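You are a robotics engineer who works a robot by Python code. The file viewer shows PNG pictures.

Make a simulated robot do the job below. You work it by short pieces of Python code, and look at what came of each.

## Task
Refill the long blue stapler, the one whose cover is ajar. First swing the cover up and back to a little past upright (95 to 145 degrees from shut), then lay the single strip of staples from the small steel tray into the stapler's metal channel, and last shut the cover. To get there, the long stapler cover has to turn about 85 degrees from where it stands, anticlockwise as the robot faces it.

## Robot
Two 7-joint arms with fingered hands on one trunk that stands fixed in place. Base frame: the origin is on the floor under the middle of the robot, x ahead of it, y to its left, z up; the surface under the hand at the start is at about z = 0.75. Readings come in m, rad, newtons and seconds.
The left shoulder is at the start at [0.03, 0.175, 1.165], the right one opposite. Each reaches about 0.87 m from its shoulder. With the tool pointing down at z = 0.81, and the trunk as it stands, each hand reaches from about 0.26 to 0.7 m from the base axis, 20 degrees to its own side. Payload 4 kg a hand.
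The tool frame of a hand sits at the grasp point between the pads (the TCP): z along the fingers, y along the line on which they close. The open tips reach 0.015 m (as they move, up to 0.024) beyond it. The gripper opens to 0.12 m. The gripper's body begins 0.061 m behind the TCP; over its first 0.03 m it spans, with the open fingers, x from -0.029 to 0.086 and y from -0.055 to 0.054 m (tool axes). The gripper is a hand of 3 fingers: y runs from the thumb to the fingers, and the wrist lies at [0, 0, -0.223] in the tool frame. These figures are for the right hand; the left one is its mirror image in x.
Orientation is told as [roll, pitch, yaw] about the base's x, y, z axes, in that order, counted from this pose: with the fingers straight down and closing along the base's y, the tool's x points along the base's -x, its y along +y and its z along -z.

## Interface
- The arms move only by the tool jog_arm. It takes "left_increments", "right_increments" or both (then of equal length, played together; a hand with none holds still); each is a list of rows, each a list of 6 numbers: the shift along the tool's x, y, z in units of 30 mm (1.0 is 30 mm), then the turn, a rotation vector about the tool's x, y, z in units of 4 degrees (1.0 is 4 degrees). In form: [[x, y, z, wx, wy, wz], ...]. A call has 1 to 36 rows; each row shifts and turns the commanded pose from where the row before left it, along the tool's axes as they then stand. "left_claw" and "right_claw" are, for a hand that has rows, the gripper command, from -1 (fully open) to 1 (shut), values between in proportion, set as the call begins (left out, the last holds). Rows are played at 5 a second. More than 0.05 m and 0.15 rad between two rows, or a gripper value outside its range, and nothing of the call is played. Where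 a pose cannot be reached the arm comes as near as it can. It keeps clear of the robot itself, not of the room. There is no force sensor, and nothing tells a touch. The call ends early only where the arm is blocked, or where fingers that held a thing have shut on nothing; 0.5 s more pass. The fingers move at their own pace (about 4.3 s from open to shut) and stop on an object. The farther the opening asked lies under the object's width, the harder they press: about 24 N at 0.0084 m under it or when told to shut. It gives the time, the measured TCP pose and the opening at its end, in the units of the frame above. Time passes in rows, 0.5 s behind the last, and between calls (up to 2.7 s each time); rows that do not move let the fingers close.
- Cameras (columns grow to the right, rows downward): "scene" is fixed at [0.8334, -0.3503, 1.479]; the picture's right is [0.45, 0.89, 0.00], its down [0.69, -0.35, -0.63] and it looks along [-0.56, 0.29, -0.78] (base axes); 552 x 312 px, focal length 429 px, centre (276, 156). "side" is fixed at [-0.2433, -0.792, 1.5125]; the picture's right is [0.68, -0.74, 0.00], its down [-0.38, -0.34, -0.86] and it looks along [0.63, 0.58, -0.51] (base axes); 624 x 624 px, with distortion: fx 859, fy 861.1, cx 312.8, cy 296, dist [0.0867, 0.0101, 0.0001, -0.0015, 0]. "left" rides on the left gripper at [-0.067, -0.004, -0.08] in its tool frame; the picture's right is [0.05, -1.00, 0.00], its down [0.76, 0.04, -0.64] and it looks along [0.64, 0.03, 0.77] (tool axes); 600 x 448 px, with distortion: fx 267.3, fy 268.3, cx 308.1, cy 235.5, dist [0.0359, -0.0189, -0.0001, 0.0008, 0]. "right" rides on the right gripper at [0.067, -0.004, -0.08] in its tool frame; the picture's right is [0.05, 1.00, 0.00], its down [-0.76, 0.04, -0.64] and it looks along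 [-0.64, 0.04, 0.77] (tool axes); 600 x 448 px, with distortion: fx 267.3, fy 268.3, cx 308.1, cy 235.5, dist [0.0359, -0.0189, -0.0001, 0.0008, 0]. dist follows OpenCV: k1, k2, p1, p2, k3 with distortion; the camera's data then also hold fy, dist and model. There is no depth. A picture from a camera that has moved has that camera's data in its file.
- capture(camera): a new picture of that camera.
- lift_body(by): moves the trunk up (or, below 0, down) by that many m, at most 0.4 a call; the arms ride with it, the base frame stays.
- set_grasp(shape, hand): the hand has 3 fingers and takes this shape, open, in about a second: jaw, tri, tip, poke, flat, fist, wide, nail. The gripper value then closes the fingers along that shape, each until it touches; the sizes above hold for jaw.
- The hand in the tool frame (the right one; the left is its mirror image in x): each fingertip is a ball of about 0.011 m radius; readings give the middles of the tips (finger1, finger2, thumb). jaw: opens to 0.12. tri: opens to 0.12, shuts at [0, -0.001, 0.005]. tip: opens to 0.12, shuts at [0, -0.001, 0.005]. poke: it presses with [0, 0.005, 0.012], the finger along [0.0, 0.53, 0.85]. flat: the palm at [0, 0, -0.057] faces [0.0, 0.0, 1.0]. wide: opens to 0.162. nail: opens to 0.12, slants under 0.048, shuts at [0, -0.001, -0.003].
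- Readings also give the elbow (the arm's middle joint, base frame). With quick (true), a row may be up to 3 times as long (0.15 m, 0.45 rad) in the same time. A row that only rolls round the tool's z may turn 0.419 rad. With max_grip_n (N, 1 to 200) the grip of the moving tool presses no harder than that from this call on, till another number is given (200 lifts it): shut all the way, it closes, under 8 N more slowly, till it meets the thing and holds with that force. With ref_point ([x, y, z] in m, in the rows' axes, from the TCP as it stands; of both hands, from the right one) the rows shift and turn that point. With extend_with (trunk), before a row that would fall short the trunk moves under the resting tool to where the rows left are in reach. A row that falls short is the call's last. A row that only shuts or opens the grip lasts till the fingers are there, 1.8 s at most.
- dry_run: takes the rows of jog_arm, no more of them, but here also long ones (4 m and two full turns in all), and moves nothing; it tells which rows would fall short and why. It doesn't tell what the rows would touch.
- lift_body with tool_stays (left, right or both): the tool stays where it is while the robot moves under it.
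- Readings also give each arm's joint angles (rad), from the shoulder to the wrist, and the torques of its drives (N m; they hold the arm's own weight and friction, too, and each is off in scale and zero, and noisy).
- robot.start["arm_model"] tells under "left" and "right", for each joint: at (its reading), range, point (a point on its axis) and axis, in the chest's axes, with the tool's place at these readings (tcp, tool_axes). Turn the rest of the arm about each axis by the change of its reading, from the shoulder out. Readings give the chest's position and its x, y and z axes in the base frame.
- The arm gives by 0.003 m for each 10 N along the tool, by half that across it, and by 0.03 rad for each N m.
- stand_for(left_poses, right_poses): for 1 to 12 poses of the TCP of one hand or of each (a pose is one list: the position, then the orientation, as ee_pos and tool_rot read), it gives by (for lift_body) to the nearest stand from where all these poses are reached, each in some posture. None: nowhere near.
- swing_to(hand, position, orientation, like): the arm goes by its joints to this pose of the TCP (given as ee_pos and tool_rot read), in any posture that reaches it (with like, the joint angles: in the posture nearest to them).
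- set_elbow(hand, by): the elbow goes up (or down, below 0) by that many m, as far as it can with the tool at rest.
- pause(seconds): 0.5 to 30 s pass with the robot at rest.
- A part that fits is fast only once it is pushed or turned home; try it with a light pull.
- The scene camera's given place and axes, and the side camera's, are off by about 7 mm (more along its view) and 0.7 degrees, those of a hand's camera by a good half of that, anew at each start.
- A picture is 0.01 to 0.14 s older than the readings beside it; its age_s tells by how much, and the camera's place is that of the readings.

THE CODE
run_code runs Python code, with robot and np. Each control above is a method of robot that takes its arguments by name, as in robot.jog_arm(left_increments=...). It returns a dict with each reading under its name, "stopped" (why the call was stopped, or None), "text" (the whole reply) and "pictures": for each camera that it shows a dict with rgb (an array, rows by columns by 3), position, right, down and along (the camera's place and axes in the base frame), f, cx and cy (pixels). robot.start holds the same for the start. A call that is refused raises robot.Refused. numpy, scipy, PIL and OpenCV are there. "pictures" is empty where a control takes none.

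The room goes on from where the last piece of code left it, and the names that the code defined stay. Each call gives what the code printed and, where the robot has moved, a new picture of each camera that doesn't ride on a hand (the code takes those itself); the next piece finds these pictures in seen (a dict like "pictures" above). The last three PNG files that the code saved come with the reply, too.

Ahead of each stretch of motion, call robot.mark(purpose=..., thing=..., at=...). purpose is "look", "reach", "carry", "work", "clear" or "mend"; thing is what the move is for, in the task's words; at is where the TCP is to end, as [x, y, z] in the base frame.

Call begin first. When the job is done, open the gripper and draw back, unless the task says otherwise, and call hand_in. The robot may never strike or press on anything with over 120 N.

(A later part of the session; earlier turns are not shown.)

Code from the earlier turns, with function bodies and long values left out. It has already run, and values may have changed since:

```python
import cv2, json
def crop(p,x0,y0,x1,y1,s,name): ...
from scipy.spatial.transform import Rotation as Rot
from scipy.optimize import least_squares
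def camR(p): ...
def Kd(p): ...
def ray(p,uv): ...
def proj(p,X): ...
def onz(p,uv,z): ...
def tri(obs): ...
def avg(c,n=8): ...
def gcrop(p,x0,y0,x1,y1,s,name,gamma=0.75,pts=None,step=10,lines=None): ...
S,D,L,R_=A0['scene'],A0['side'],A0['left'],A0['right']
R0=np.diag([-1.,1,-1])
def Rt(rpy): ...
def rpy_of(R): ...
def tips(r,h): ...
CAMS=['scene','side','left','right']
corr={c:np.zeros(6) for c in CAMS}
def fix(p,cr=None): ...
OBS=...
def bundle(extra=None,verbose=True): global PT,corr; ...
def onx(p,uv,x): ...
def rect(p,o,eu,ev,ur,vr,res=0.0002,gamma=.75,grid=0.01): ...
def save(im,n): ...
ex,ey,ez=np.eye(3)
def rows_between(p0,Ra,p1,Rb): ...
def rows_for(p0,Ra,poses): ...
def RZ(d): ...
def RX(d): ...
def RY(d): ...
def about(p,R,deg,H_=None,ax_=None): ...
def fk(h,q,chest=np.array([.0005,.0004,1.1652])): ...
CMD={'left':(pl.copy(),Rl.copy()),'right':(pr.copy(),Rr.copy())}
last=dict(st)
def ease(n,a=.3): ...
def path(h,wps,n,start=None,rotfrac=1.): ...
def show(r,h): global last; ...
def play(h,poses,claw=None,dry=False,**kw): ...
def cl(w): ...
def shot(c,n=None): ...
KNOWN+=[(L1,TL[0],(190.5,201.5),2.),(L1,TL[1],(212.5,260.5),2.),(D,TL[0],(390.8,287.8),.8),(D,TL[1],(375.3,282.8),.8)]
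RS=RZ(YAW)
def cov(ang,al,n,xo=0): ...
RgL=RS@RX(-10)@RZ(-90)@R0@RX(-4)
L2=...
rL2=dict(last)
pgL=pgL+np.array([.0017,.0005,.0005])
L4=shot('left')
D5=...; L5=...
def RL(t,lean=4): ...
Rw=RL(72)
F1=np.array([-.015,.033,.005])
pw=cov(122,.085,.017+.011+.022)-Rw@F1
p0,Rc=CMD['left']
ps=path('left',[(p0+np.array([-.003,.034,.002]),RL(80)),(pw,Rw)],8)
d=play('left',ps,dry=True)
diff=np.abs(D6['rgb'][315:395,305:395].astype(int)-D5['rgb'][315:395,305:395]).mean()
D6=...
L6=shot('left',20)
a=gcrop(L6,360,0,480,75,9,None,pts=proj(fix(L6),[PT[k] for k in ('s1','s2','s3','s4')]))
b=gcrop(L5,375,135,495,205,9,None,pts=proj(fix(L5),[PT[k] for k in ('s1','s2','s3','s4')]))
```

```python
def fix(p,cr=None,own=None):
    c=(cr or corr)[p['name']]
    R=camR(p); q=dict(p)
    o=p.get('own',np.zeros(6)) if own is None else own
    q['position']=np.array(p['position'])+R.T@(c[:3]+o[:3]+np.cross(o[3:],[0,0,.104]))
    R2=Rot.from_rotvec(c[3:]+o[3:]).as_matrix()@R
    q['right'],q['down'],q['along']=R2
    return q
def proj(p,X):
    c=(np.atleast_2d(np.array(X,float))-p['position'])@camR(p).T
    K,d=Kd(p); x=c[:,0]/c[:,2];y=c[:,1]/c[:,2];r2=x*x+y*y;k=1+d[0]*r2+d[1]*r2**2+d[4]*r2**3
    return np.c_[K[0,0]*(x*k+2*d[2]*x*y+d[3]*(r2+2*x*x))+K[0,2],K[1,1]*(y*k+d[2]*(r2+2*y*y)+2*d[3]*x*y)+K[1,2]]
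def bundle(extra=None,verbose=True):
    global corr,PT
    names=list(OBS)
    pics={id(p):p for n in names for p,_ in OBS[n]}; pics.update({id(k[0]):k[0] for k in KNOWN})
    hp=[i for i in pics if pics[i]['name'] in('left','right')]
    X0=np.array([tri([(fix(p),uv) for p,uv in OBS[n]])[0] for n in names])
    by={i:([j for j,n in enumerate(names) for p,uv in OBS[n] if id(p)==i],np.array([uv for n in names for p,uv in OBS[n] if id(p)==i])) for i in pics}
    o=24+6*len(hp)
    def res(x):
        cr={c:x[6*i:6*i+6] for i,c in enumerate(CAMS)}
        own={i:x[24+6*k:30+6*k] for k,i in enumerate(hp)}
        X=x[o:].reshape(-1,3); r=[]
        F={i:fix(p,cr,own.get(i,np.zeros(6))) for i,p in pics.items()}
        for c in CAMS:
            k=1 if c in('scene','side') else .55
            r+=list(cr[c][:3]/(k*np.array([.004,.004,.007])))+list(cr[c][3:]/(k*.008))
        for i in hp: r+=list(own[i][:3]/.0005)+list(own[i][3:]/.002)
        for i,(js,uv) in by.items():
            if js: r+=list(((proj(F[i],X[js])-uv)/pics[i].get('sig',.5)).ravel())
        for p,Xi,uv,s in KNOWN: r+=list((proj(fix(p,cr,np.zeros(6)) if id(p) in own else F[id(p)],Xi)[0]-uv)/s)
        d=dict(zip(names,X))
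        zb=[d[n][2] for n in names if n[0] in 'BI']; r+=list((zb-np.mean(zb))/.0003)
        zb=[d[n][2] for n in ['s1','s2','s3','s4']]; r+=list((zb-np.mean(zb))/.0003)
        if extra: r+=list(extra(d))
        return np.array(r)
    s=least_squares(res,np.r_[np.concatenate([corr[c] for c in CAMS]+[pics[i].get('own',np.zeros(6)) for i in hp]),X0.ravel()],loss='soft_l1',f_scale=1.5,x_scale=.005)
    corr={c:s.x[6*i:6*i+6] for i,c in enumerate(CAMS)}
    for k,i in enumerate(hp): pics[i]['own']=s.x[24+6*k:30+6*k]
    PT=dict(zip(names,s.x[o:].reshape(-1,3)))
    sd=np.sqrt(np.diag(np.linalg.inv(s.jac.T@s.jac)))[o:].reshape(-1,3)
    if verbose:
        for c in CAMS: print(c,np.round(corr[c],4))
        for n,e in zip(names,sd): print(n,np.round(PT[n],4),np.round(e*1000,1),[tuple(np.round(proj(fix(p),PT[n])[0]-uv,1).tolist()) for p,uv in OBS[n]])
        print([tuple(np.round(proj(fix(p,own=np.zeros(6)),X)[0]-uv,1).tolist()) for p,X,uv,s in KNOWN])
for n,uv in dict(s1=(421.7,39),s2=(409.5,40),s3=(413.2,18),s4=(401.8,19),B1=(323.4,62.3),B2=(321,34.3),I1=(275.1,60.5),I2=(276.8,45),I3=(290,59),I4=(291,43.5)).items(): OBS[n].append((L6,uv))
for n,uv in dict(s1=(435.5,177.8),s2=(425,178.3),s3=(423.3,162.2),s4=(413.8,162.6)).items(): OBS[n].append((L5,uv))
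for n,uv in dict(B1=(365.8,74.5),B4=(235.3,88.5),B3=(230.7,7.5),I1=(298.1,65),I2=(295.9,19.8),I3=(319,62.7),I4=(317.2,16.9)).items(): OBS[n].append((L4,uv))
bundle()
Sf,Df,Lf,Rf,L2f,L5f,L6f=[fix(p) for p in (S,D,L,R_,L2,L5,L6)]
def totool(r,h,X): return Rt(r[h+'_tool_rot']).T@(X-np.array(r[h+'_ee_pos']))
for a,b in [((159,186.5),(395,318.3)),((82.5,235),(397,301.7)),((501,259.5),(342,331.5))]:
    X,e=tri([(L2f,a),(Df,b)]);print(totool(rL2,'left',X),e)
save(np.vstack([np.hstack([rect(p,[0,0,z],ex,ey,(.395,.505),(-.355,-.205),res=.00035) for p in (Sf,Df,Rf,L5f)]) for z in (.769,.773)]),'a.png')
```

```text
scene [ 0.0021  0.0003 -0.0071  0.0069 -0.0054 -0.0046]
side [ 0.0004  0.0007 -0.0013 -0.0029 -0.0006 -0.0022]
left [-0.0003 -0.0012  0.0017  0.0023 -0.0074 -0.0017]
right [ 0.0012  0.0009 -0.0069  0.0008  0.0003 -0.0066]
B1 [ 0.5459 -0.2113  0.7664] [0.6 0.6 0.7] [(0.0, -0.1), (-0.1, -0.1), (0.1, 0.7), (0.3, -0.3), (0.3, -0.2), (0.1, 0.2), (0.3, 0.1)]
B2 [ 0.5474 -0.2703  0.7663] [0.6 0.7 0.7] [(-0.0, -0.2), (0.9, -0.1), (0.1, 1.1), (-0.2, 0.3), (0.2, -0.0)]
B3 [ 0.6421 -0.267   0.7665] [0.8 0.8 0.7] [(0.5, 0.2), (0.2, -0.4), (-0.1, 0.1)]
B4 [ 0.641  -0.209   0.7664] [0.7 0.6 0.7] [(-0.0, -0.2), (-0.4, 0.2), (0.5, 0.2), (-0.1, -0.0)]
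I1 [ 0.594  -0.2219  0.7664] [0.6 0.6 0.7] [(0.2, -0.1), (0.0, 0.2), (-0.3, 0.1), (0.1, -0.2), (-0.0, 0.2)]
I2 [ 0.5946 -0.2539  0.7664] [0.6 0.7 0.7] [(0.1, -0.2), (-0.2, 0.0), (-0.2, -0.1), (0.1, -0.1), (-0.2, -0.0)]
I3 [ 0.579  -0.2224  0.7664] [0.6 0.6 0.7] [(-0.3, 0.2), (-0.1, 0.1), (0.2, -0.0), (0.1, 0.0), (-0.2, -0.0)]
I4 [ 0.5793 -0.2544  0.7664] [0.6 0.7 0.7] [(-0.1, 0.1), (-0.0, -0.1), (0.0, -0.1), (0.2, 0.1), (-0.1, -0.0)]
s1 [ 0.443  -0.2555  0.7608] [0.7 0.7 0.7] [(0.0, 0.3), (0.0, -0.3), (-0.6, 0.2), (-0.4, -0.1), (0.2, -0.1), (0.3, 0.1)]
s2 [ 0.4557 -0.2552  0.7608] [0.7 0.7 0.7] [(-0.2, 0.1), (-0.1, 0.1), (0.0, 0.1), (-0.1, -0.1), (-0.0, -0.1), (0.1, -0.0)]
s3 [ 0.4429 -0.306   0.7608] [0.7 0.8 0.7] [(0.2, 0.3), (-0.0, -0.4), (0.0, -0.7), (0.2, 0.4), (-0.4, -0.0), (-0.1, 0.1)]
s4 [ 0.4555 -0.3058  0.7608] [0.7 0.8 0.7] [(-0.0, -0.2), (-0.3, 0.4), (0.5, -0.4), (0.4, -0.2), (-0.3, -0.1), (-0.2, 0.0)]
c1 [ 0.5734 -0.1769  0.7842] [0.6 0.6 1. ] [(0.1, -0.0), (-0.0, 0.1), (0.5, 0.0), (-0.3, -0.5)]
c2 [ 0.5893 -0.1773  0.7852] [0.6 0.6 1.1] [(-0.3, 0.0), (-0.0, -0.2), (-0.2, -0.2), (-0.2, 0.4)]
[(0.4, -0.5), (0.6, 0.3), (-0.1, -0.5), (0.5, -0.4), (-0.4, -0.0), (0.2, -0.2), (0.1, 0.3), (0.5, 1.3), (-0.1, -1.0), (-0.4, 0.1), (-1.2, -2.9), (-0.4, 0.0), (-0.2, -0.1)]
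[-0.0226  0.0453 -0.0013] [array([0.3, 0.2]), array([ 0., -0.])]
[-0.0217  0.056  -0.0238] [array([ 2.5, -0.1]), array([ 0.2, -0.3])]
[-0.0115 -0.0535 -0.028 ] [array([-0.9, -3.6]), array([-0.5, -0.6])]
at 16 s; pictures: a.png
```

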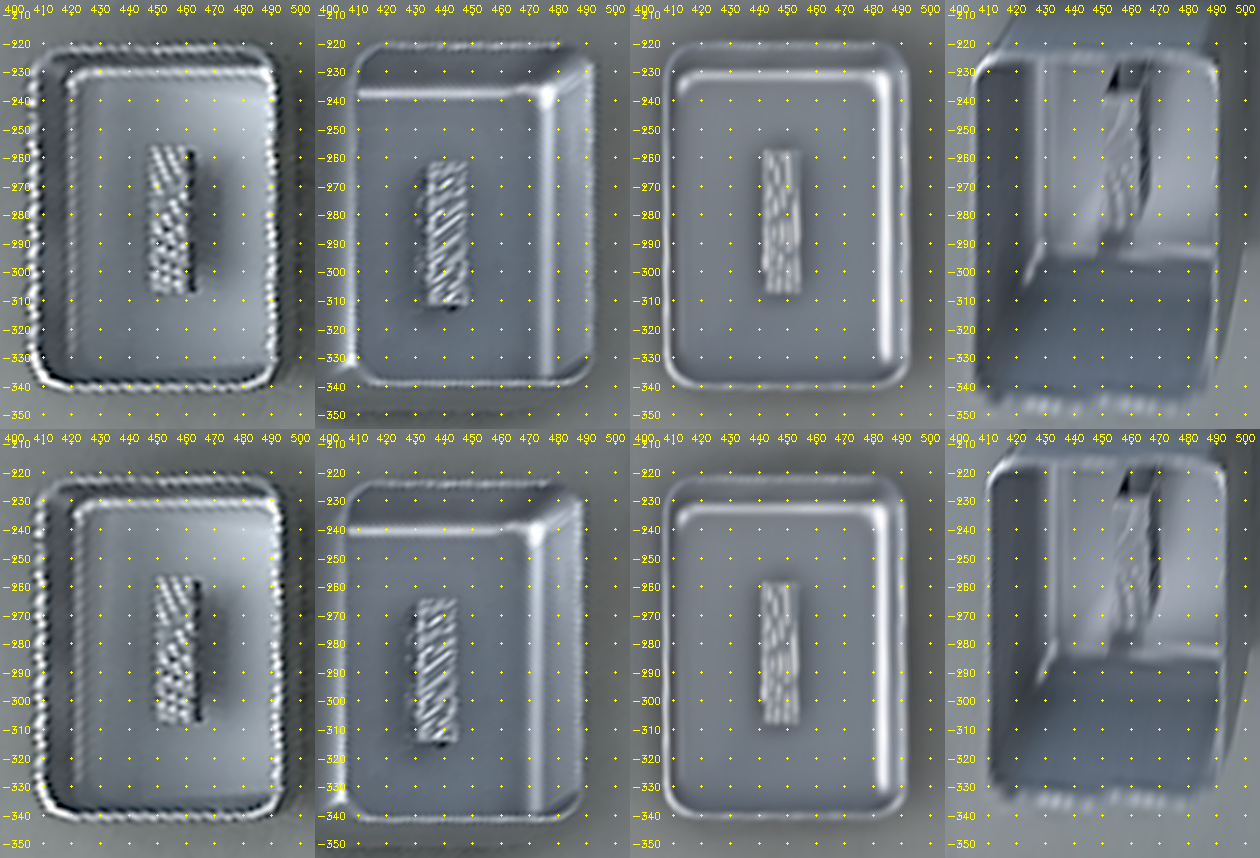

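```python
SC=np.mean([PT[k] for k in ('s1','s2','s3','s4')],0)
RgR=RZ(89.9)@R0
hov=np.array([SC[0],SC[1],.80])
ps=path('right',[(hov,RgR)],18)
d=play('right',ps,dry=True)
if 'every row' in d['text']:
    robot.mark(purpose='reach',thing='strip of staples',at=[float(SC[0]),float(SC[1]),.765])
    r=robot.set_grasp(shape='nail',hand='right'); show(r,'right')
    r=play('right',ps,claw=cl(.022)); print(r['right_elbow'])
    R1=shot('right',12);D7=shot('side');L7=shot('left',12);S7=shot('scene');rR1=dict(last)
    gcrop(R1,0,0,600,448,2,'a.png',step=50,pts=proj(fix(R1),np.vstack([tips(last,'right')]+[PT[k] for k in ('s1','s2','s3','s4')])))
    gcrop(D7,310,350,470,510,6,'b.png',pts=proj(fix(D7),tips(last,'right')))
```

```text
rows 18 max step 0.01933223607572774 0.12439408704380944
every row is in reach
right fingertips at the last pose, as now bent (base frame): [[0.379, -0.295, 0.796], [0.379, -0.265, 0.796], [0.521, -0.279, 0.798]]
t 17.0 stopped None right [ 0.4675 -0.3557  1.0318] [0.0, 0.001, -0.002] err mm [-0.1  0.   0.2] deg [0. 0. 0.] w 0.1198 tips [[0.0155, 0.0702, 0.0049], [-0.0147, 0.0698, 0.0053], [0.0005, -0.0717, 0.0027]] q [0.36, 0.463, 0.072, 1.681, -0.457, 0.946, -1.607] tau [-4.56, -17.53, 1.34, -6.91, 0.03, -0.19, -0.19] chest [0.0007, -0.0004, 1.1651]
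rows 18 max step 0.01933223607572774 0.12439408704380944
t 21.0 stopped None right [ 0.4492 -0.2787  0.8007] [0.004, 0.002, 1.574] err mm [-0.1  1.9  0.7] deg [-0.11  0.23  0.28] w 0.0207 tips [[0.0146, 0.0222, -0.003], [-0.0157, 0.022, -0.0024], [0.0001, -0.0225, -0.0045]] q [0.447, 0.937, 0.147, 1.801, -1.052, 0.52, -2.552] tau [-5.68, -19.82, 1.89, -3.21, 0.0, -0.25, -0.09] chest [0.0007, -0.0003, 1.1651]
[0.2924, -0.3461, 1.2835]
at 21 s; pictures: scene, side, a.png, b.png
```

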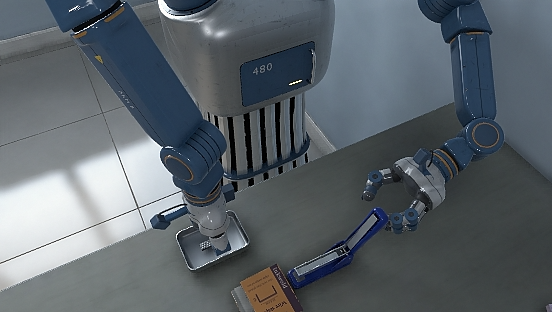

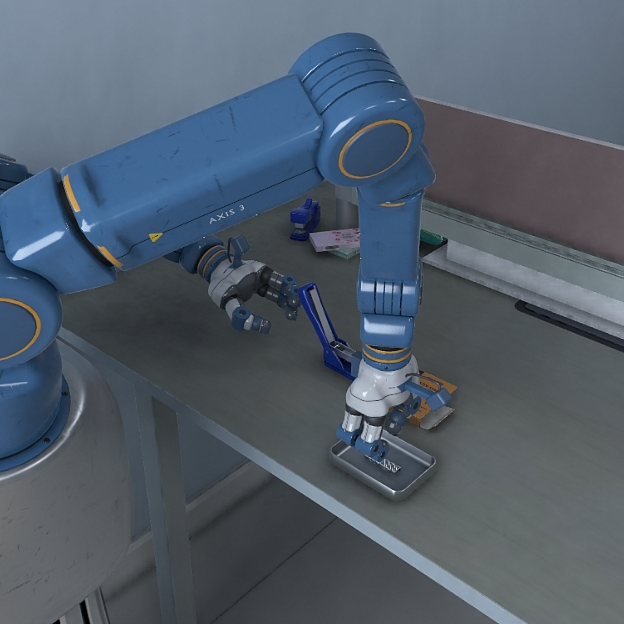

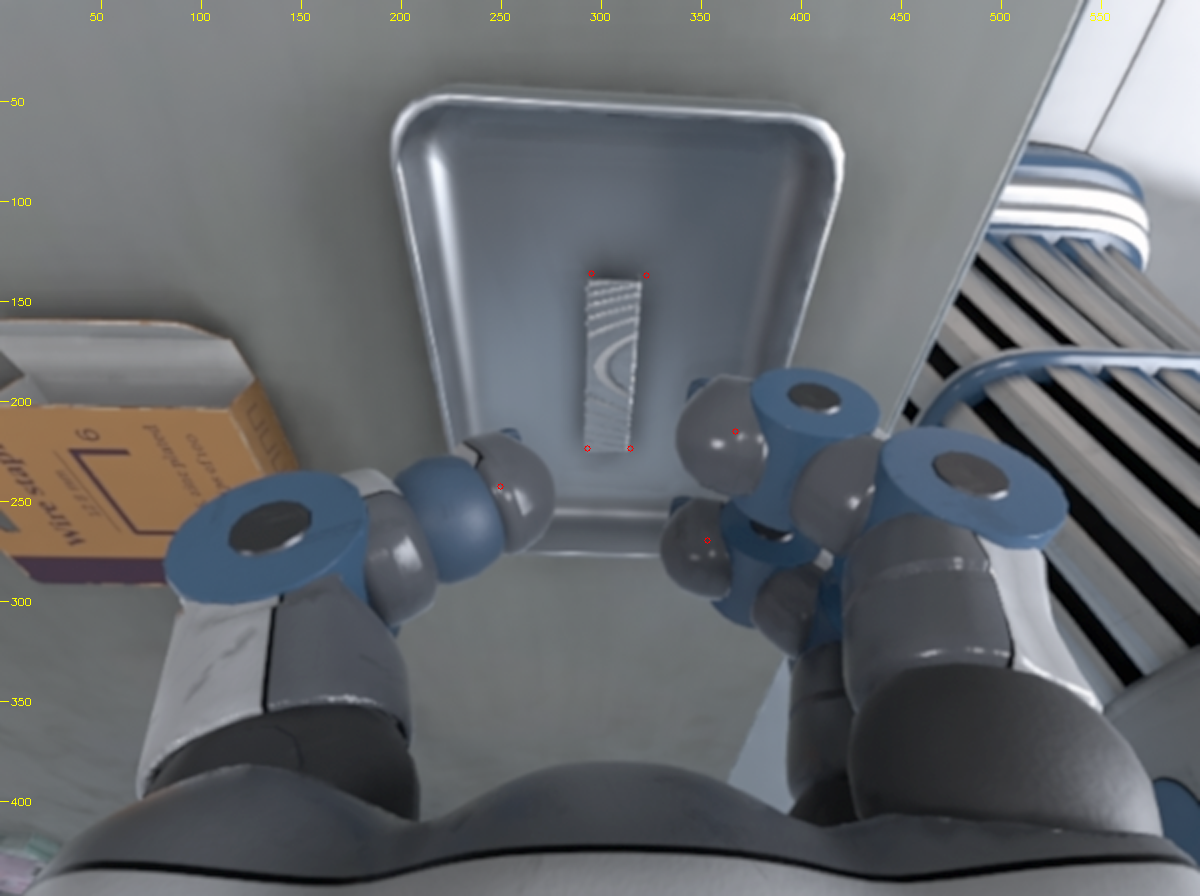

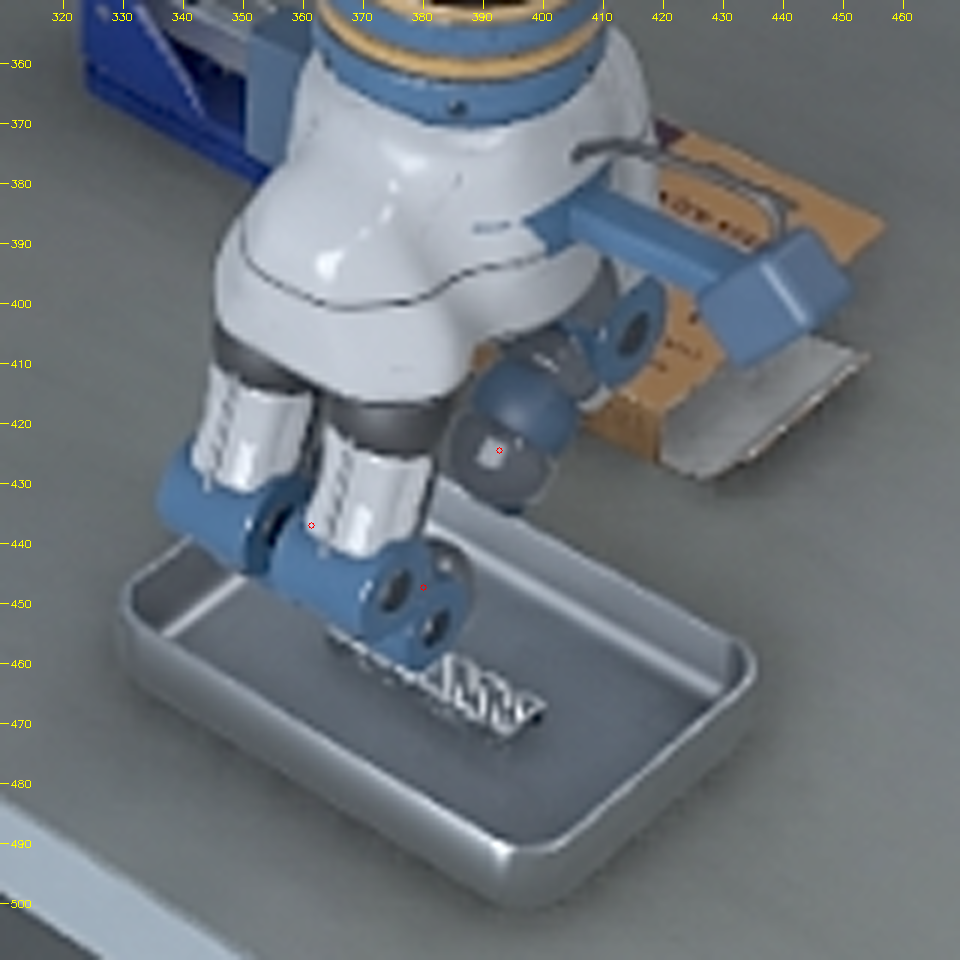

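```python
gcrop(L7,320,0,560,80,5,'a.png',pts=proj(fix(L7),tips(last,'right')))
gcrop(R1,215,125,450,320,5,'b.png',pts=proj(fix(R1),tips(last,'right')))
R1f=fix(R1)
for a,b in [((407,198.8),(382,454)),((485,236.5),(375,447.7)),((135,263.5),(415,404.7))]:
    X,e=tri([(R1f,a),(Df,b)]);print(totool(rR1,'right',X),e)
pT,RT=np.array(rR1['right_ee_pos']),Rt(rR1['right_tool_rot'])
save(np.vstack([rect(R1f,pT+RT[:,0]*xo,RT[:,1],-RT[:,2],(-.07,.075),(-.025,.045),res=.00016,grid=.005) for xo in (.0235,.012)]),'c.png')
```

```text
[ 0.0254  0.0333 -0.0064] [array([ 0.1, -2.6]), array([-0.5, -0.6])]
[ 0.0264  0.0491 -0.0266] [array([ 0.3, -2.4]), array([-0.4, -0.5])]
[ 0.0142 -0.0492 -0.0297] [array([ 2.4, -2.5]), array([-0. , -0.7])]
at 21 s; pictures: a.png, b.png, c.png
```

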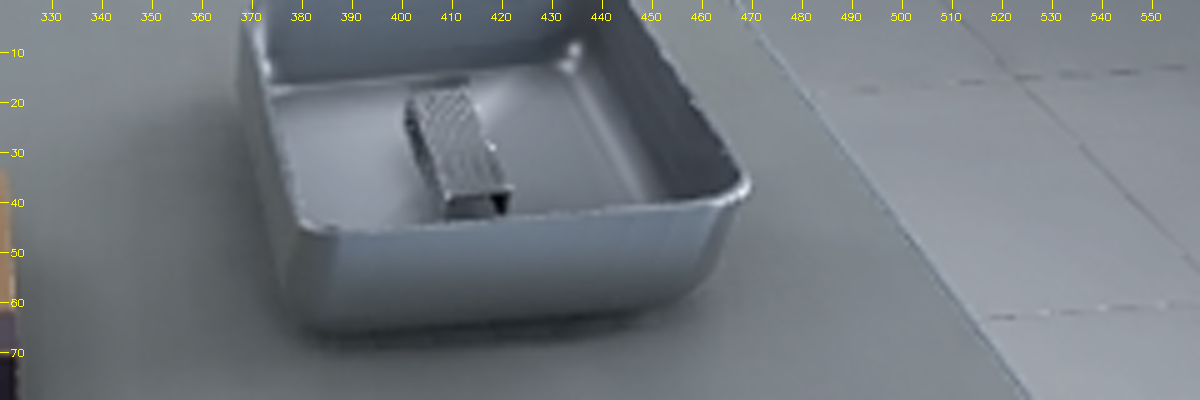

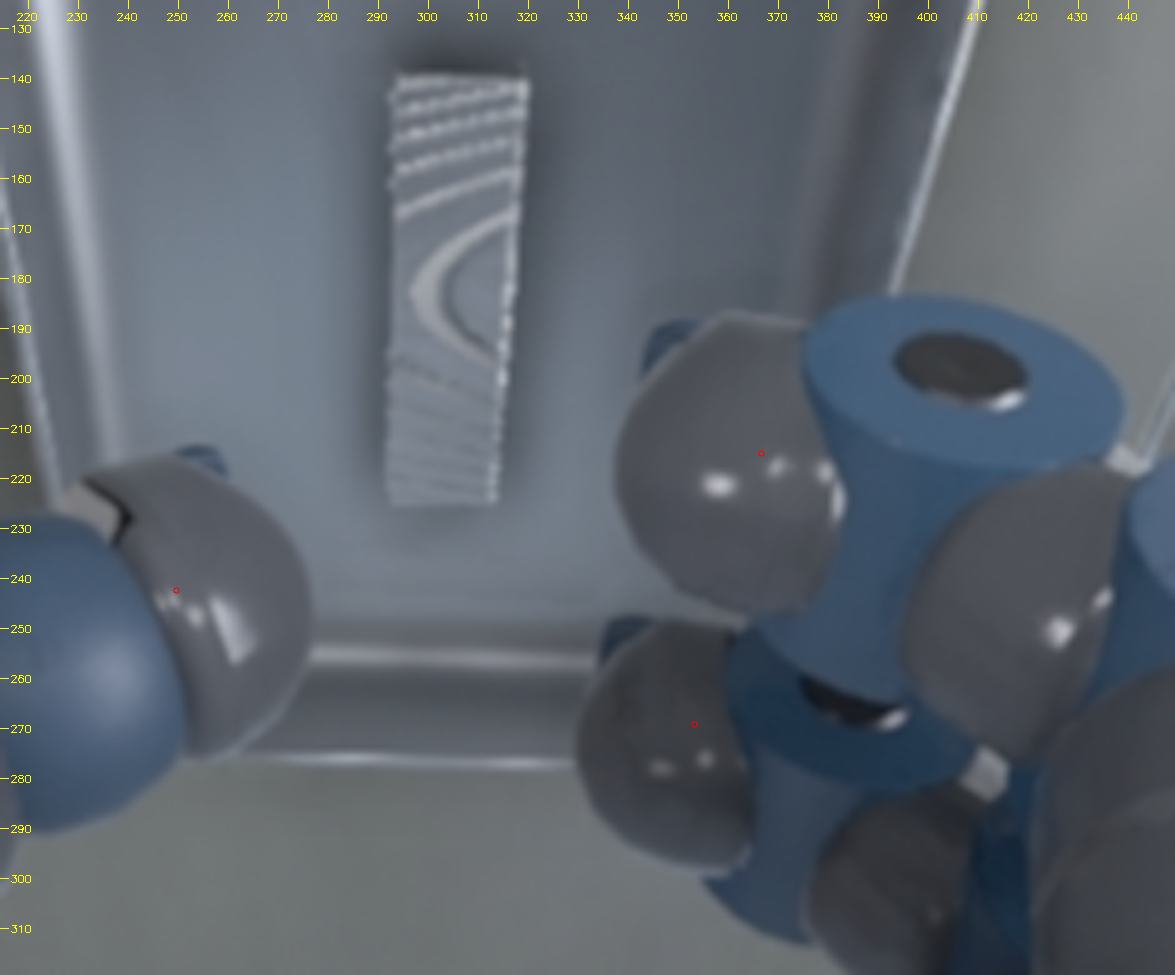

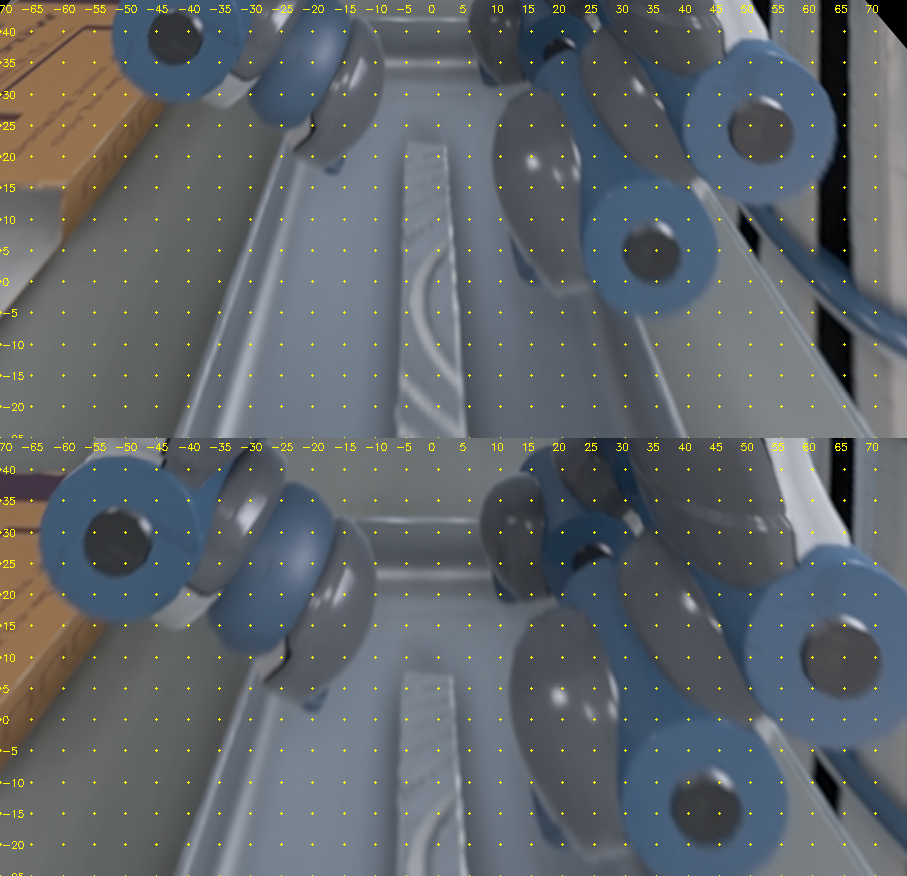

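```python
R1['sig']=.7
for n,uv in dict(s1=(314.2,225.2),s2=(292,225),s3=(320.3,140),s4=(292.7,138.7),I2=(36,224.5),I1=(67,264.5),I4=(64,225.2)).items(): OBS[n].append((R1,uv))
TR=tips(rR1,'right')
KNOWN+=[(R1,TR[0],(368.5,217),1.7),(R1,TR[1],(355.5,274),1.7),(R1,TR[2],(246.5,245.8),1.7),(D,TR[2],(392.7,424.6),.7)]
bundle()
SC=np.mean([PT[k] for k in ('s1','s2','s3','s4')],0);print(SC)
tgt=np.array([SC[0]+.001,SC[1]-.001,SC[2]-.0065+.009+.003])
robot.mark(purpose='reach',thing='strip of staples',at=(tgt-[0,0,.003]).tolist())
r=play('right',path('right',[(tgt,RgR)],8),claw=cl(.0165))
R2=shot('right',12);D8=shot('side');L8=shot('left',12);rR2=dict(last)
gcrop(R2,140,100,480,340,3,'a.png',step=50,pts=proj(fix(R2),np.vstack([tips(last,'right')]+[PT[k] for k in ('s1','s2','s3','s4')])))
gcrop(D8,310,380,470,510,6,'b.png')
gcrop(L8,360,0,480,75,9,'c.png')
```

```text
scene [ 0.0016  0.0001 -0.0067  0.0074 -0.0064 -0.004 ]
side [ 0.0009  0.0003 -0.0004 -0.0026 -0.0002 -0.0025]
left [-0.0004 -0.0013  0.0021  0.0028 -0.0076 -0.0012]
right [ 0.0013 -0.0004 -0.0056  0.0026  0.     -0.0087]
B1 [ 0.5461 -0.211   0.7661] [0.4 0.5 0.6] [(0.0, -0.1), (-0.1, -0.0), (0.1, 0.7), (0.4, -0.3), (0.3, -0.2), (0.1, 0.3), (0.3, 0.1)]
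B2 [ 0.5477 -0.2699  0.7661] [0.5 0.6 0.6] [(-0.0, -0.2), (0.9, -0.0), (0.1, 1.1), (-0.2, 0.3), (0.2, -0.0)]
B3 [ 0.6422 -0.2666  0.7663] [0.7 0.6 0.6] [(0.4, 0.2), (0.2, -0.3), (-0.1, 0.1)]
B4 [ 0.6411 -0.2087  0.7661] [0.6 0.5 0.6] [(-0.0, -0.2), (-0.4, 0.2), (0.6, 0.2), (-0.1, -0.0)]
I1 [ 0.5942 -0.2218  0.7661] [0.5 0.5 0.6] [(0.1, 0.0), (0.1, 0.3), (-0.4, 0.1), (0.1, -0.1), (-0.1, 0.0), (0.2, 0.6)]
I2 [ 0.5947 -0.2535  0.7661] [0.5 0.5 0.6] [(0.2, -0.2), (-0.3, 0.1), (-0.1, -0.0), (0.1, -0.1), (-0.0, 0.1), (-0.3, -0.1)]
I3 [ 0.5792 -0.2222  0.7662] [0.5 0.5 0.6] [(-0.3, 0.2), (-0.2, 0.1), (0.3, -0.0), (0.1, 0.0), (-0.2, -0.0)]
I4 [ 0.5795 -0.254   0.7662] [0.5 0.5 0.6] [(-0.0, 0.1), (-0.1, -0.2), (0.1, -0.0), (0.2, 0.0), (-0.2, 0.0), (0.1, -0.4)]
s1 [ 0.4432 -0.2553  0.7606] [0.5 0.5 0.6] [(-0.1, 0.3), (0.1, -0.2), (-0.7, -0.0), (-0.4, -0.0), (0.3, -0.2), (0.4, 0.1), (-0.5, 0.2)]
s2 [ 0.456  -0.2549  0.7606] [0.4 0.5 0.6] [(-0.2, 0.1), (-0.1, 0.1), (-0.1, 0.0), (-0.1, -0.1), (-0.0, -0.1), (0.1, 0.0), (-0.1, 0.2)]
s3 [ 0.4434 -0.3054  0.7606] [0.5 0.5 0.6] [(0.4, 0.3), (-0.1, -0.6), (0.1, -0.5), (0.1, 0.3), (-0.5, 0.0), (-0.2, 0.1), (0.2, -0.2)]
s4 [ 0.456  -0.3053  0.7607] [0.5 0.5 0.6] [(0.1, -0.1), (-0.3, 0.2), (0.4, -0.2), (0.4, -0.3), (-0.4, -0.0), (-0.3, 0.1), (0.4, -0.1)]
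c1 [ 0.5736 -0.1767  0.784 ] [0.6 0.6 1. ] [(0.0, 0.0), (-0.0, 0.2), (0.6, 0.0), (-0.3, -0.5)]
c2 [ 0.5894 -0.1771  0.7849] [0.6 0.6 1. ] [(-0.4, 0.0), (0.0, -0.2), (-0.1, -0.2), (-0.2, 0.3)]
[(0.4, -0.5), (0.6, 0.3), (-0.1, -0.6), (0.2, -0.5), (-0.5, -0.1), (0.1, -0.2), (0.1, 0.4), (0.5, 1.3), (-0.0, -0.9), (-0.5, -0.1), (-1.3, -2.8), (-0.3, -0.0), (-0.2, -0.2), (-1.3, 0.9), (-2.0, -1.9), (2.3, -0.1), (0.1, 0.0)]
[ 0.4496 -0.2802  0.7606]
rows 8 max step 0.005986083741560719 3.8857776329556633e-16
t 22.8 stopped None right [ 0.451  -0.2813  0.769 ] [0.001, 0.002, 1.573] err mm [ 0.4 -0.1  2.9] deg [-0.11  0.06  0.23] w 0.0167 tips [[0.0156, 0.0192, -0.0045], [-0.015, 0.0185, -0.0037], [-0.0002, -0.0203, -0.0054]] q [0.445, 1.021, 0.113, 1.745, -1.087, 0.48, -2.531] tau [-4.72, -18.7, 0.92, -3.36, 0.07, 0.13, -0.23] chest [0.0004, -0.0001, 1.1651]
at 23 s; pictures: scene, side, a.png, b.png, c.png
```

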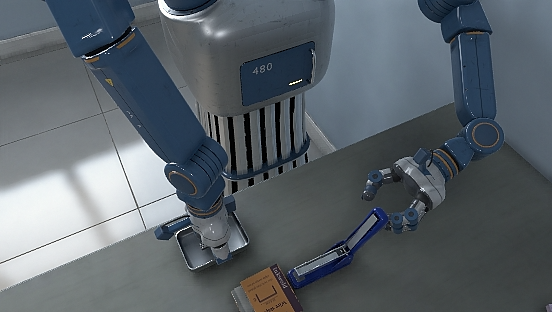

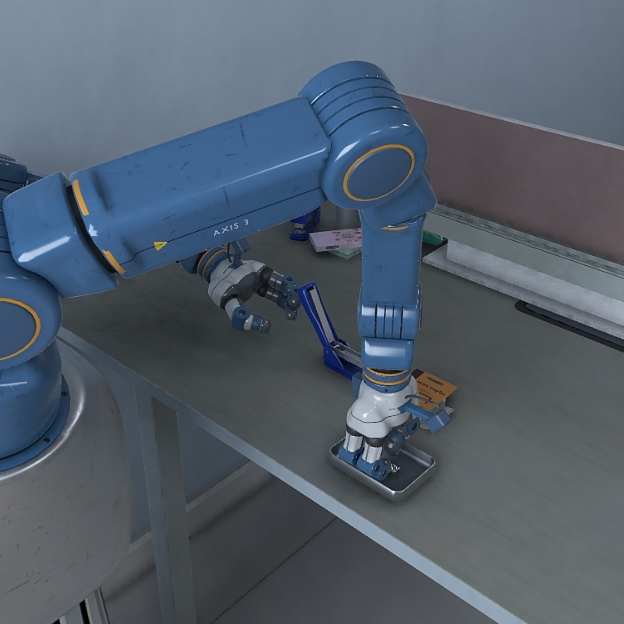

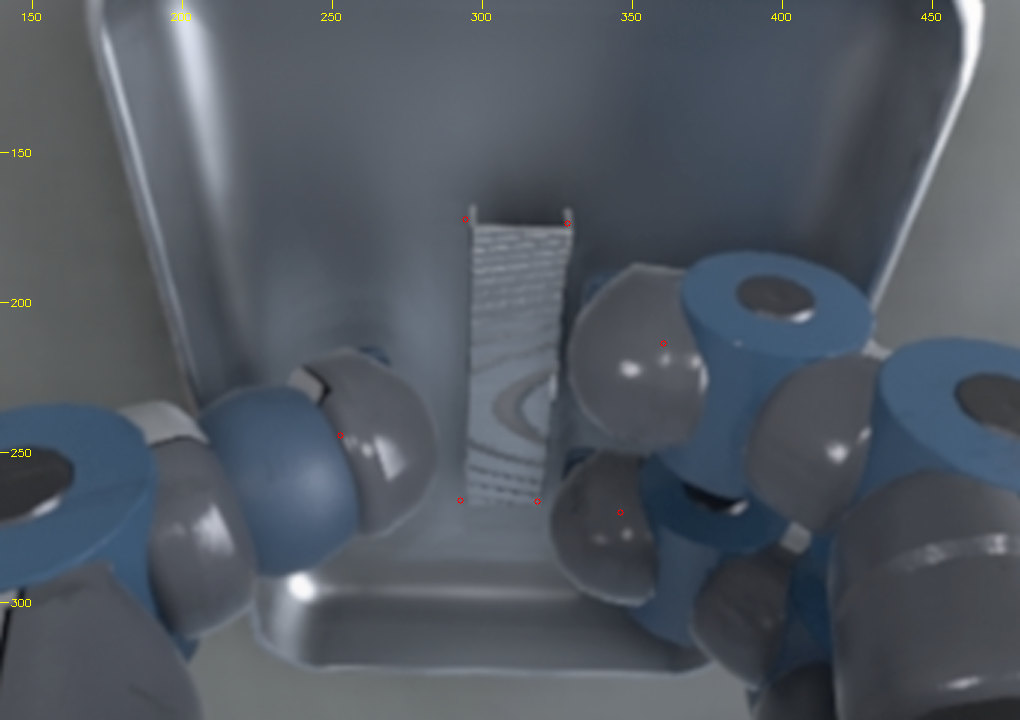

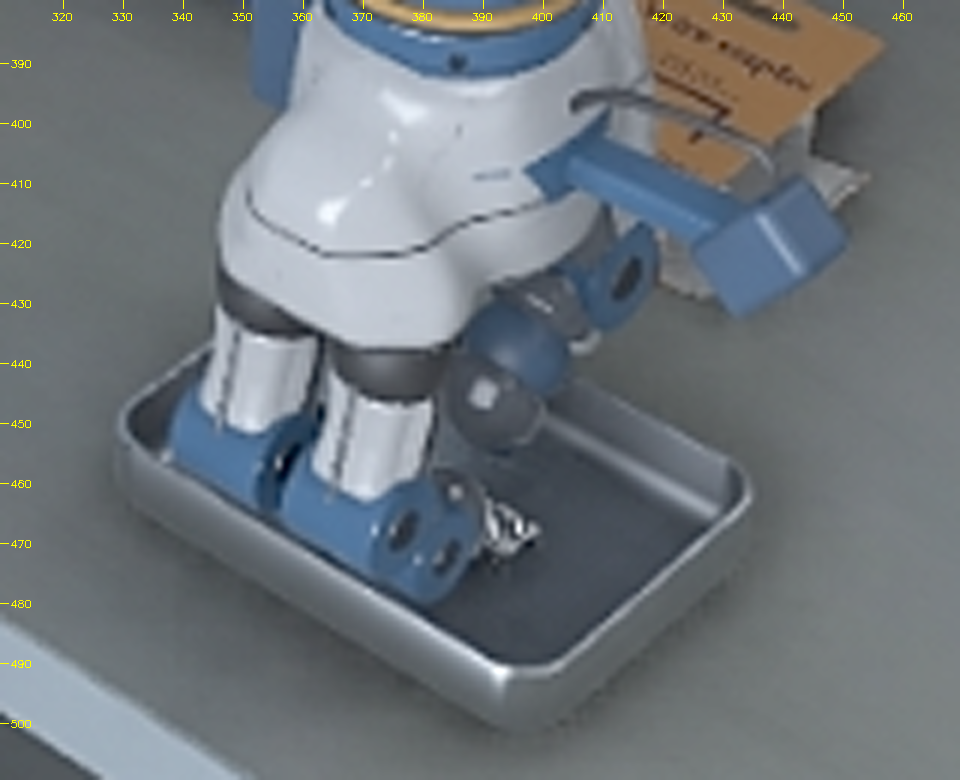

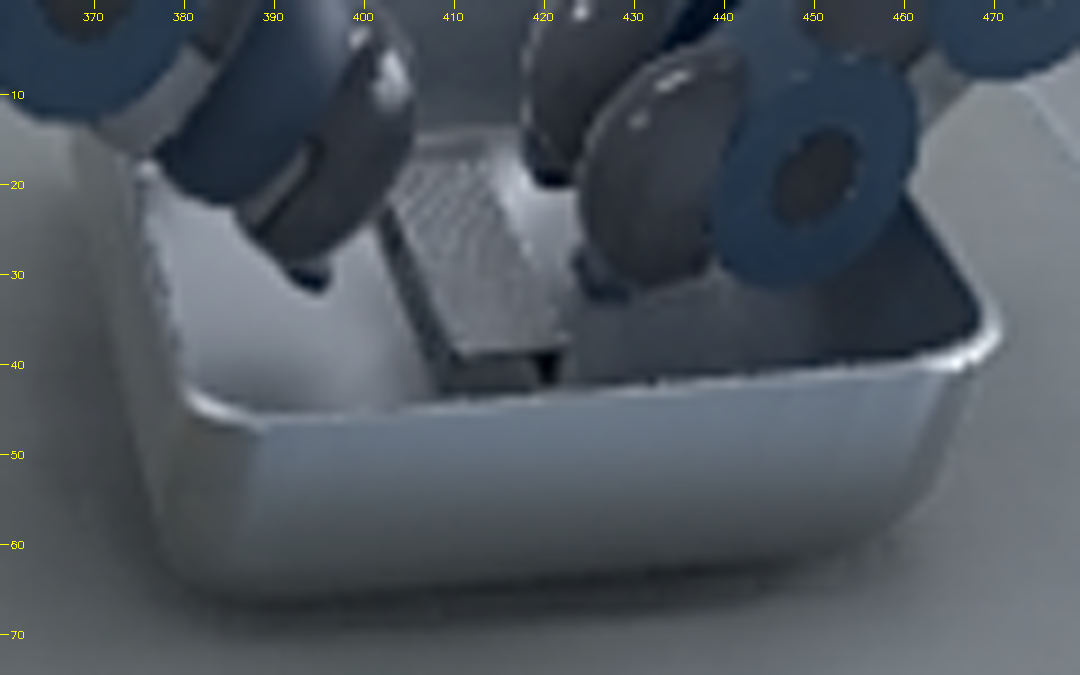

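```python
def tcp_from(p,ref,rref,h='right'):
    Rc=camR(ref).T; Rtool=Rt(rref[h+'_tool_rot']); pt=np.array(rref[h+'_ee_pos'])
    Rn=camR(p).T@np.linalg.inv(Rc)
    return np.array(p['position'])+Rn@(pt-np.array(ref['position'])),Rn@Rtool
R3=shot('right',16);L9=shot('left',16)
print(tcp_from(R3,R1,rR1)[0],tcp_from(R2,R1,rR1)[0])
R3f=fix(R3)
save(np.hstack([rect(R3f,[0,0,z],ex,ey,(.40,.50),(-.345,-.215),res=.00016,grid=.005) for z in (.7606,.7705)]),'a.png')
gcrop(R3,235,155,385,305,7,'b.png',gamma=.6)
print(L9['position'],L8['position'],L7['position'],L6['position'])
def shift(a,b,x0,y0,x1,y1):
    g=lambda p:cv2.cvtColor(p['rgb'][y0:y1,x0:x1],cv2.COLOR_RGB2GRAY).astype(np.float32)
    w=np.eye(2,3,dtype=np.float32)
    return cv2.findTransformECC(g(a),g(b),w,cv2.MOTION_TRANSLATION,(3,100,1e-6),None,1)[1][:,2]
D9=shot('side')
print('tray shift side',shift(D7,D9,388,482,425,505),'left',shift(L7,L9,370,40,400,70),shift(L7,L9,440,34,475,66),'box',shift(L7,L9,295,30,330,92))
```

```text
[ 0.4507 -0.2795  0.7689] [ 0.4507 -0.2795  0.7689]
[0.5473 0.0709 0.9005] [0.5473 0.0709 0.9005] [0.5479 0.0714 0.9007] [0.5482 0.071  0.9011]
tray shift side [-0.4047  0.5666] left [1.2878 1.0156] [0.3141 0.5498] box [-0.1668  0.2484]
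at 23 s; pictures: a.png, b.png
```

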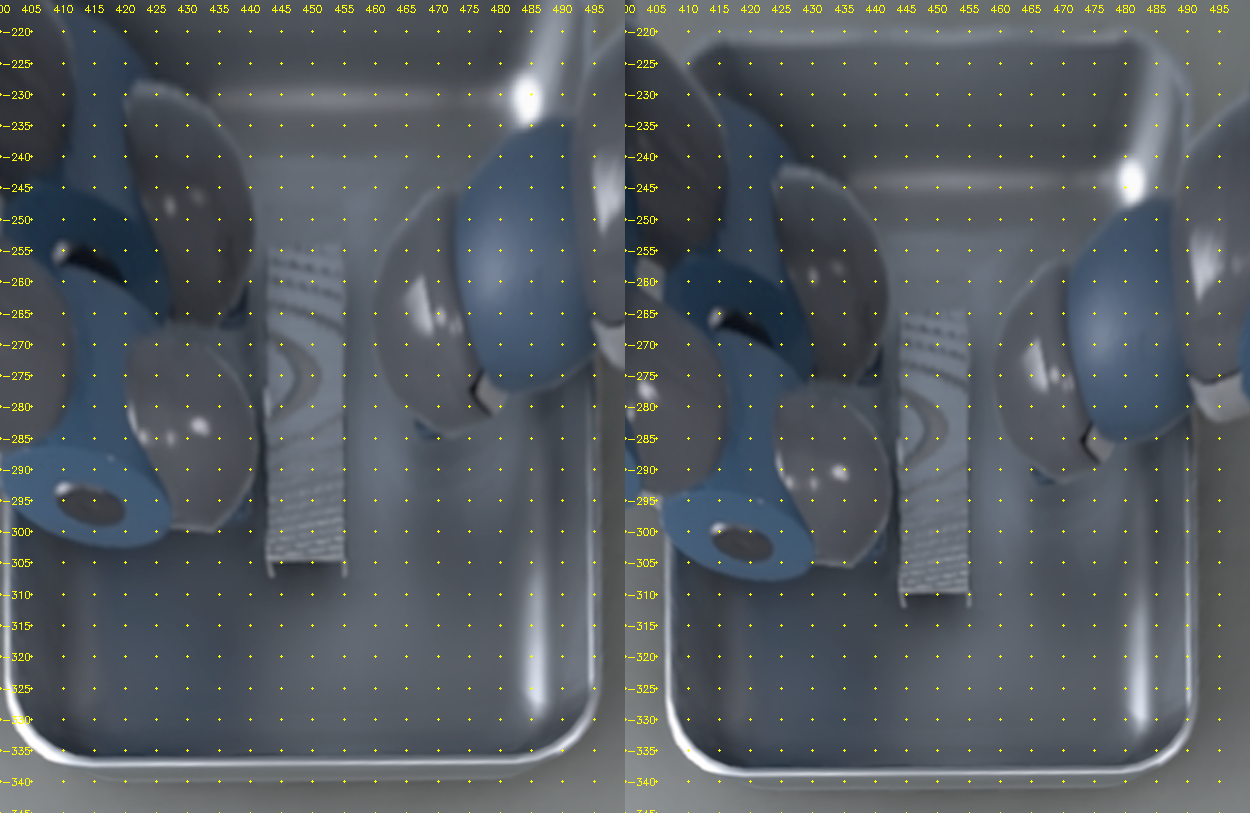

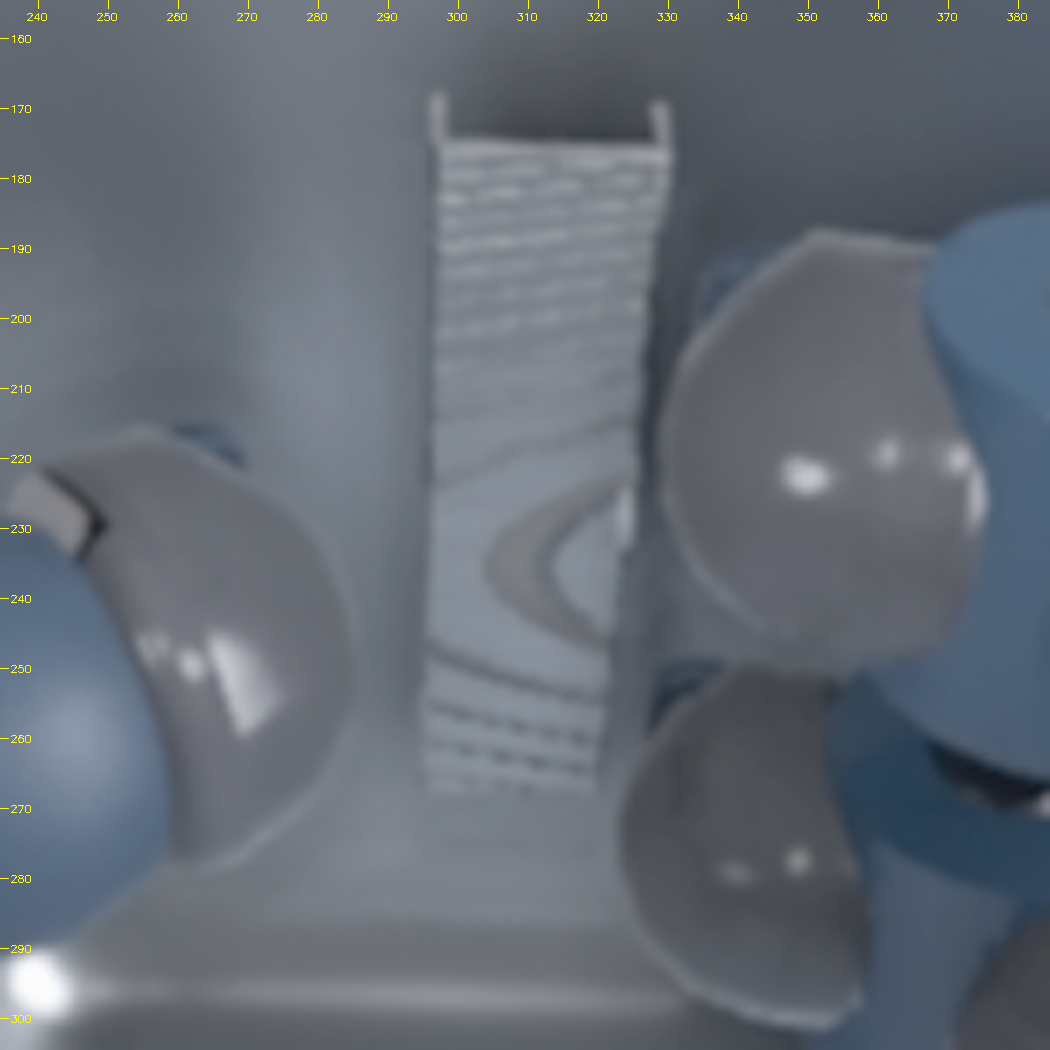

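```python
tgt2=np.array([tgt[0]+.0003,tgt[1],.7605])
robot.mark(purpose='reach',thing='strip of staples',at=tgt2.tolist())
r=play('right',path('right',[(tgt2,RgR)],4))
R4=shot('right',12);D10=shot('side');L10=shot('left',12);rR4=dict(last)
print(tcp_from(R4,R1,rR1)[0],'tray shift side',shift(D7,D10,388,482,425,505))
gcrop(R4,235,155,385,305,6,'a.png',gamma=.6)
gcrop(D10,310,380,470,510,6,'b.png')
gcrop(L10,360,0,480,75,9,'c.png')
```

```text
rows 4 max step 0.0019839078531985396 1.6673863227544433e-16
t 24.0 stopped None right [ 0.4518 -0.2795  0.7676] [-0.011, 0.0, 1.573] err mm [0.9 1.7 7.1] deg [ 0.   -0.63  0.23] w 0.016 tips [[0.0145, 0.0181, -0.0035], [-0.0146, 0.0177, -0.0024], [0.0002, -0.0195, -0.0059]] q [0.443, 1.025, 0.108, 1.744, -1.096, 0.464, -2.522] tau [-3.97, -13.3, -0.45, -1.86, 0.05, -0.33, -0.07] chest [-0.0011, 0.0013, 1.165]
[ 0.4525 -0.2798  0.7682] tray shift side [-0.3283  0.4673]
at 24 s; pictures: scene, side, a.png, b.png, c.png
```

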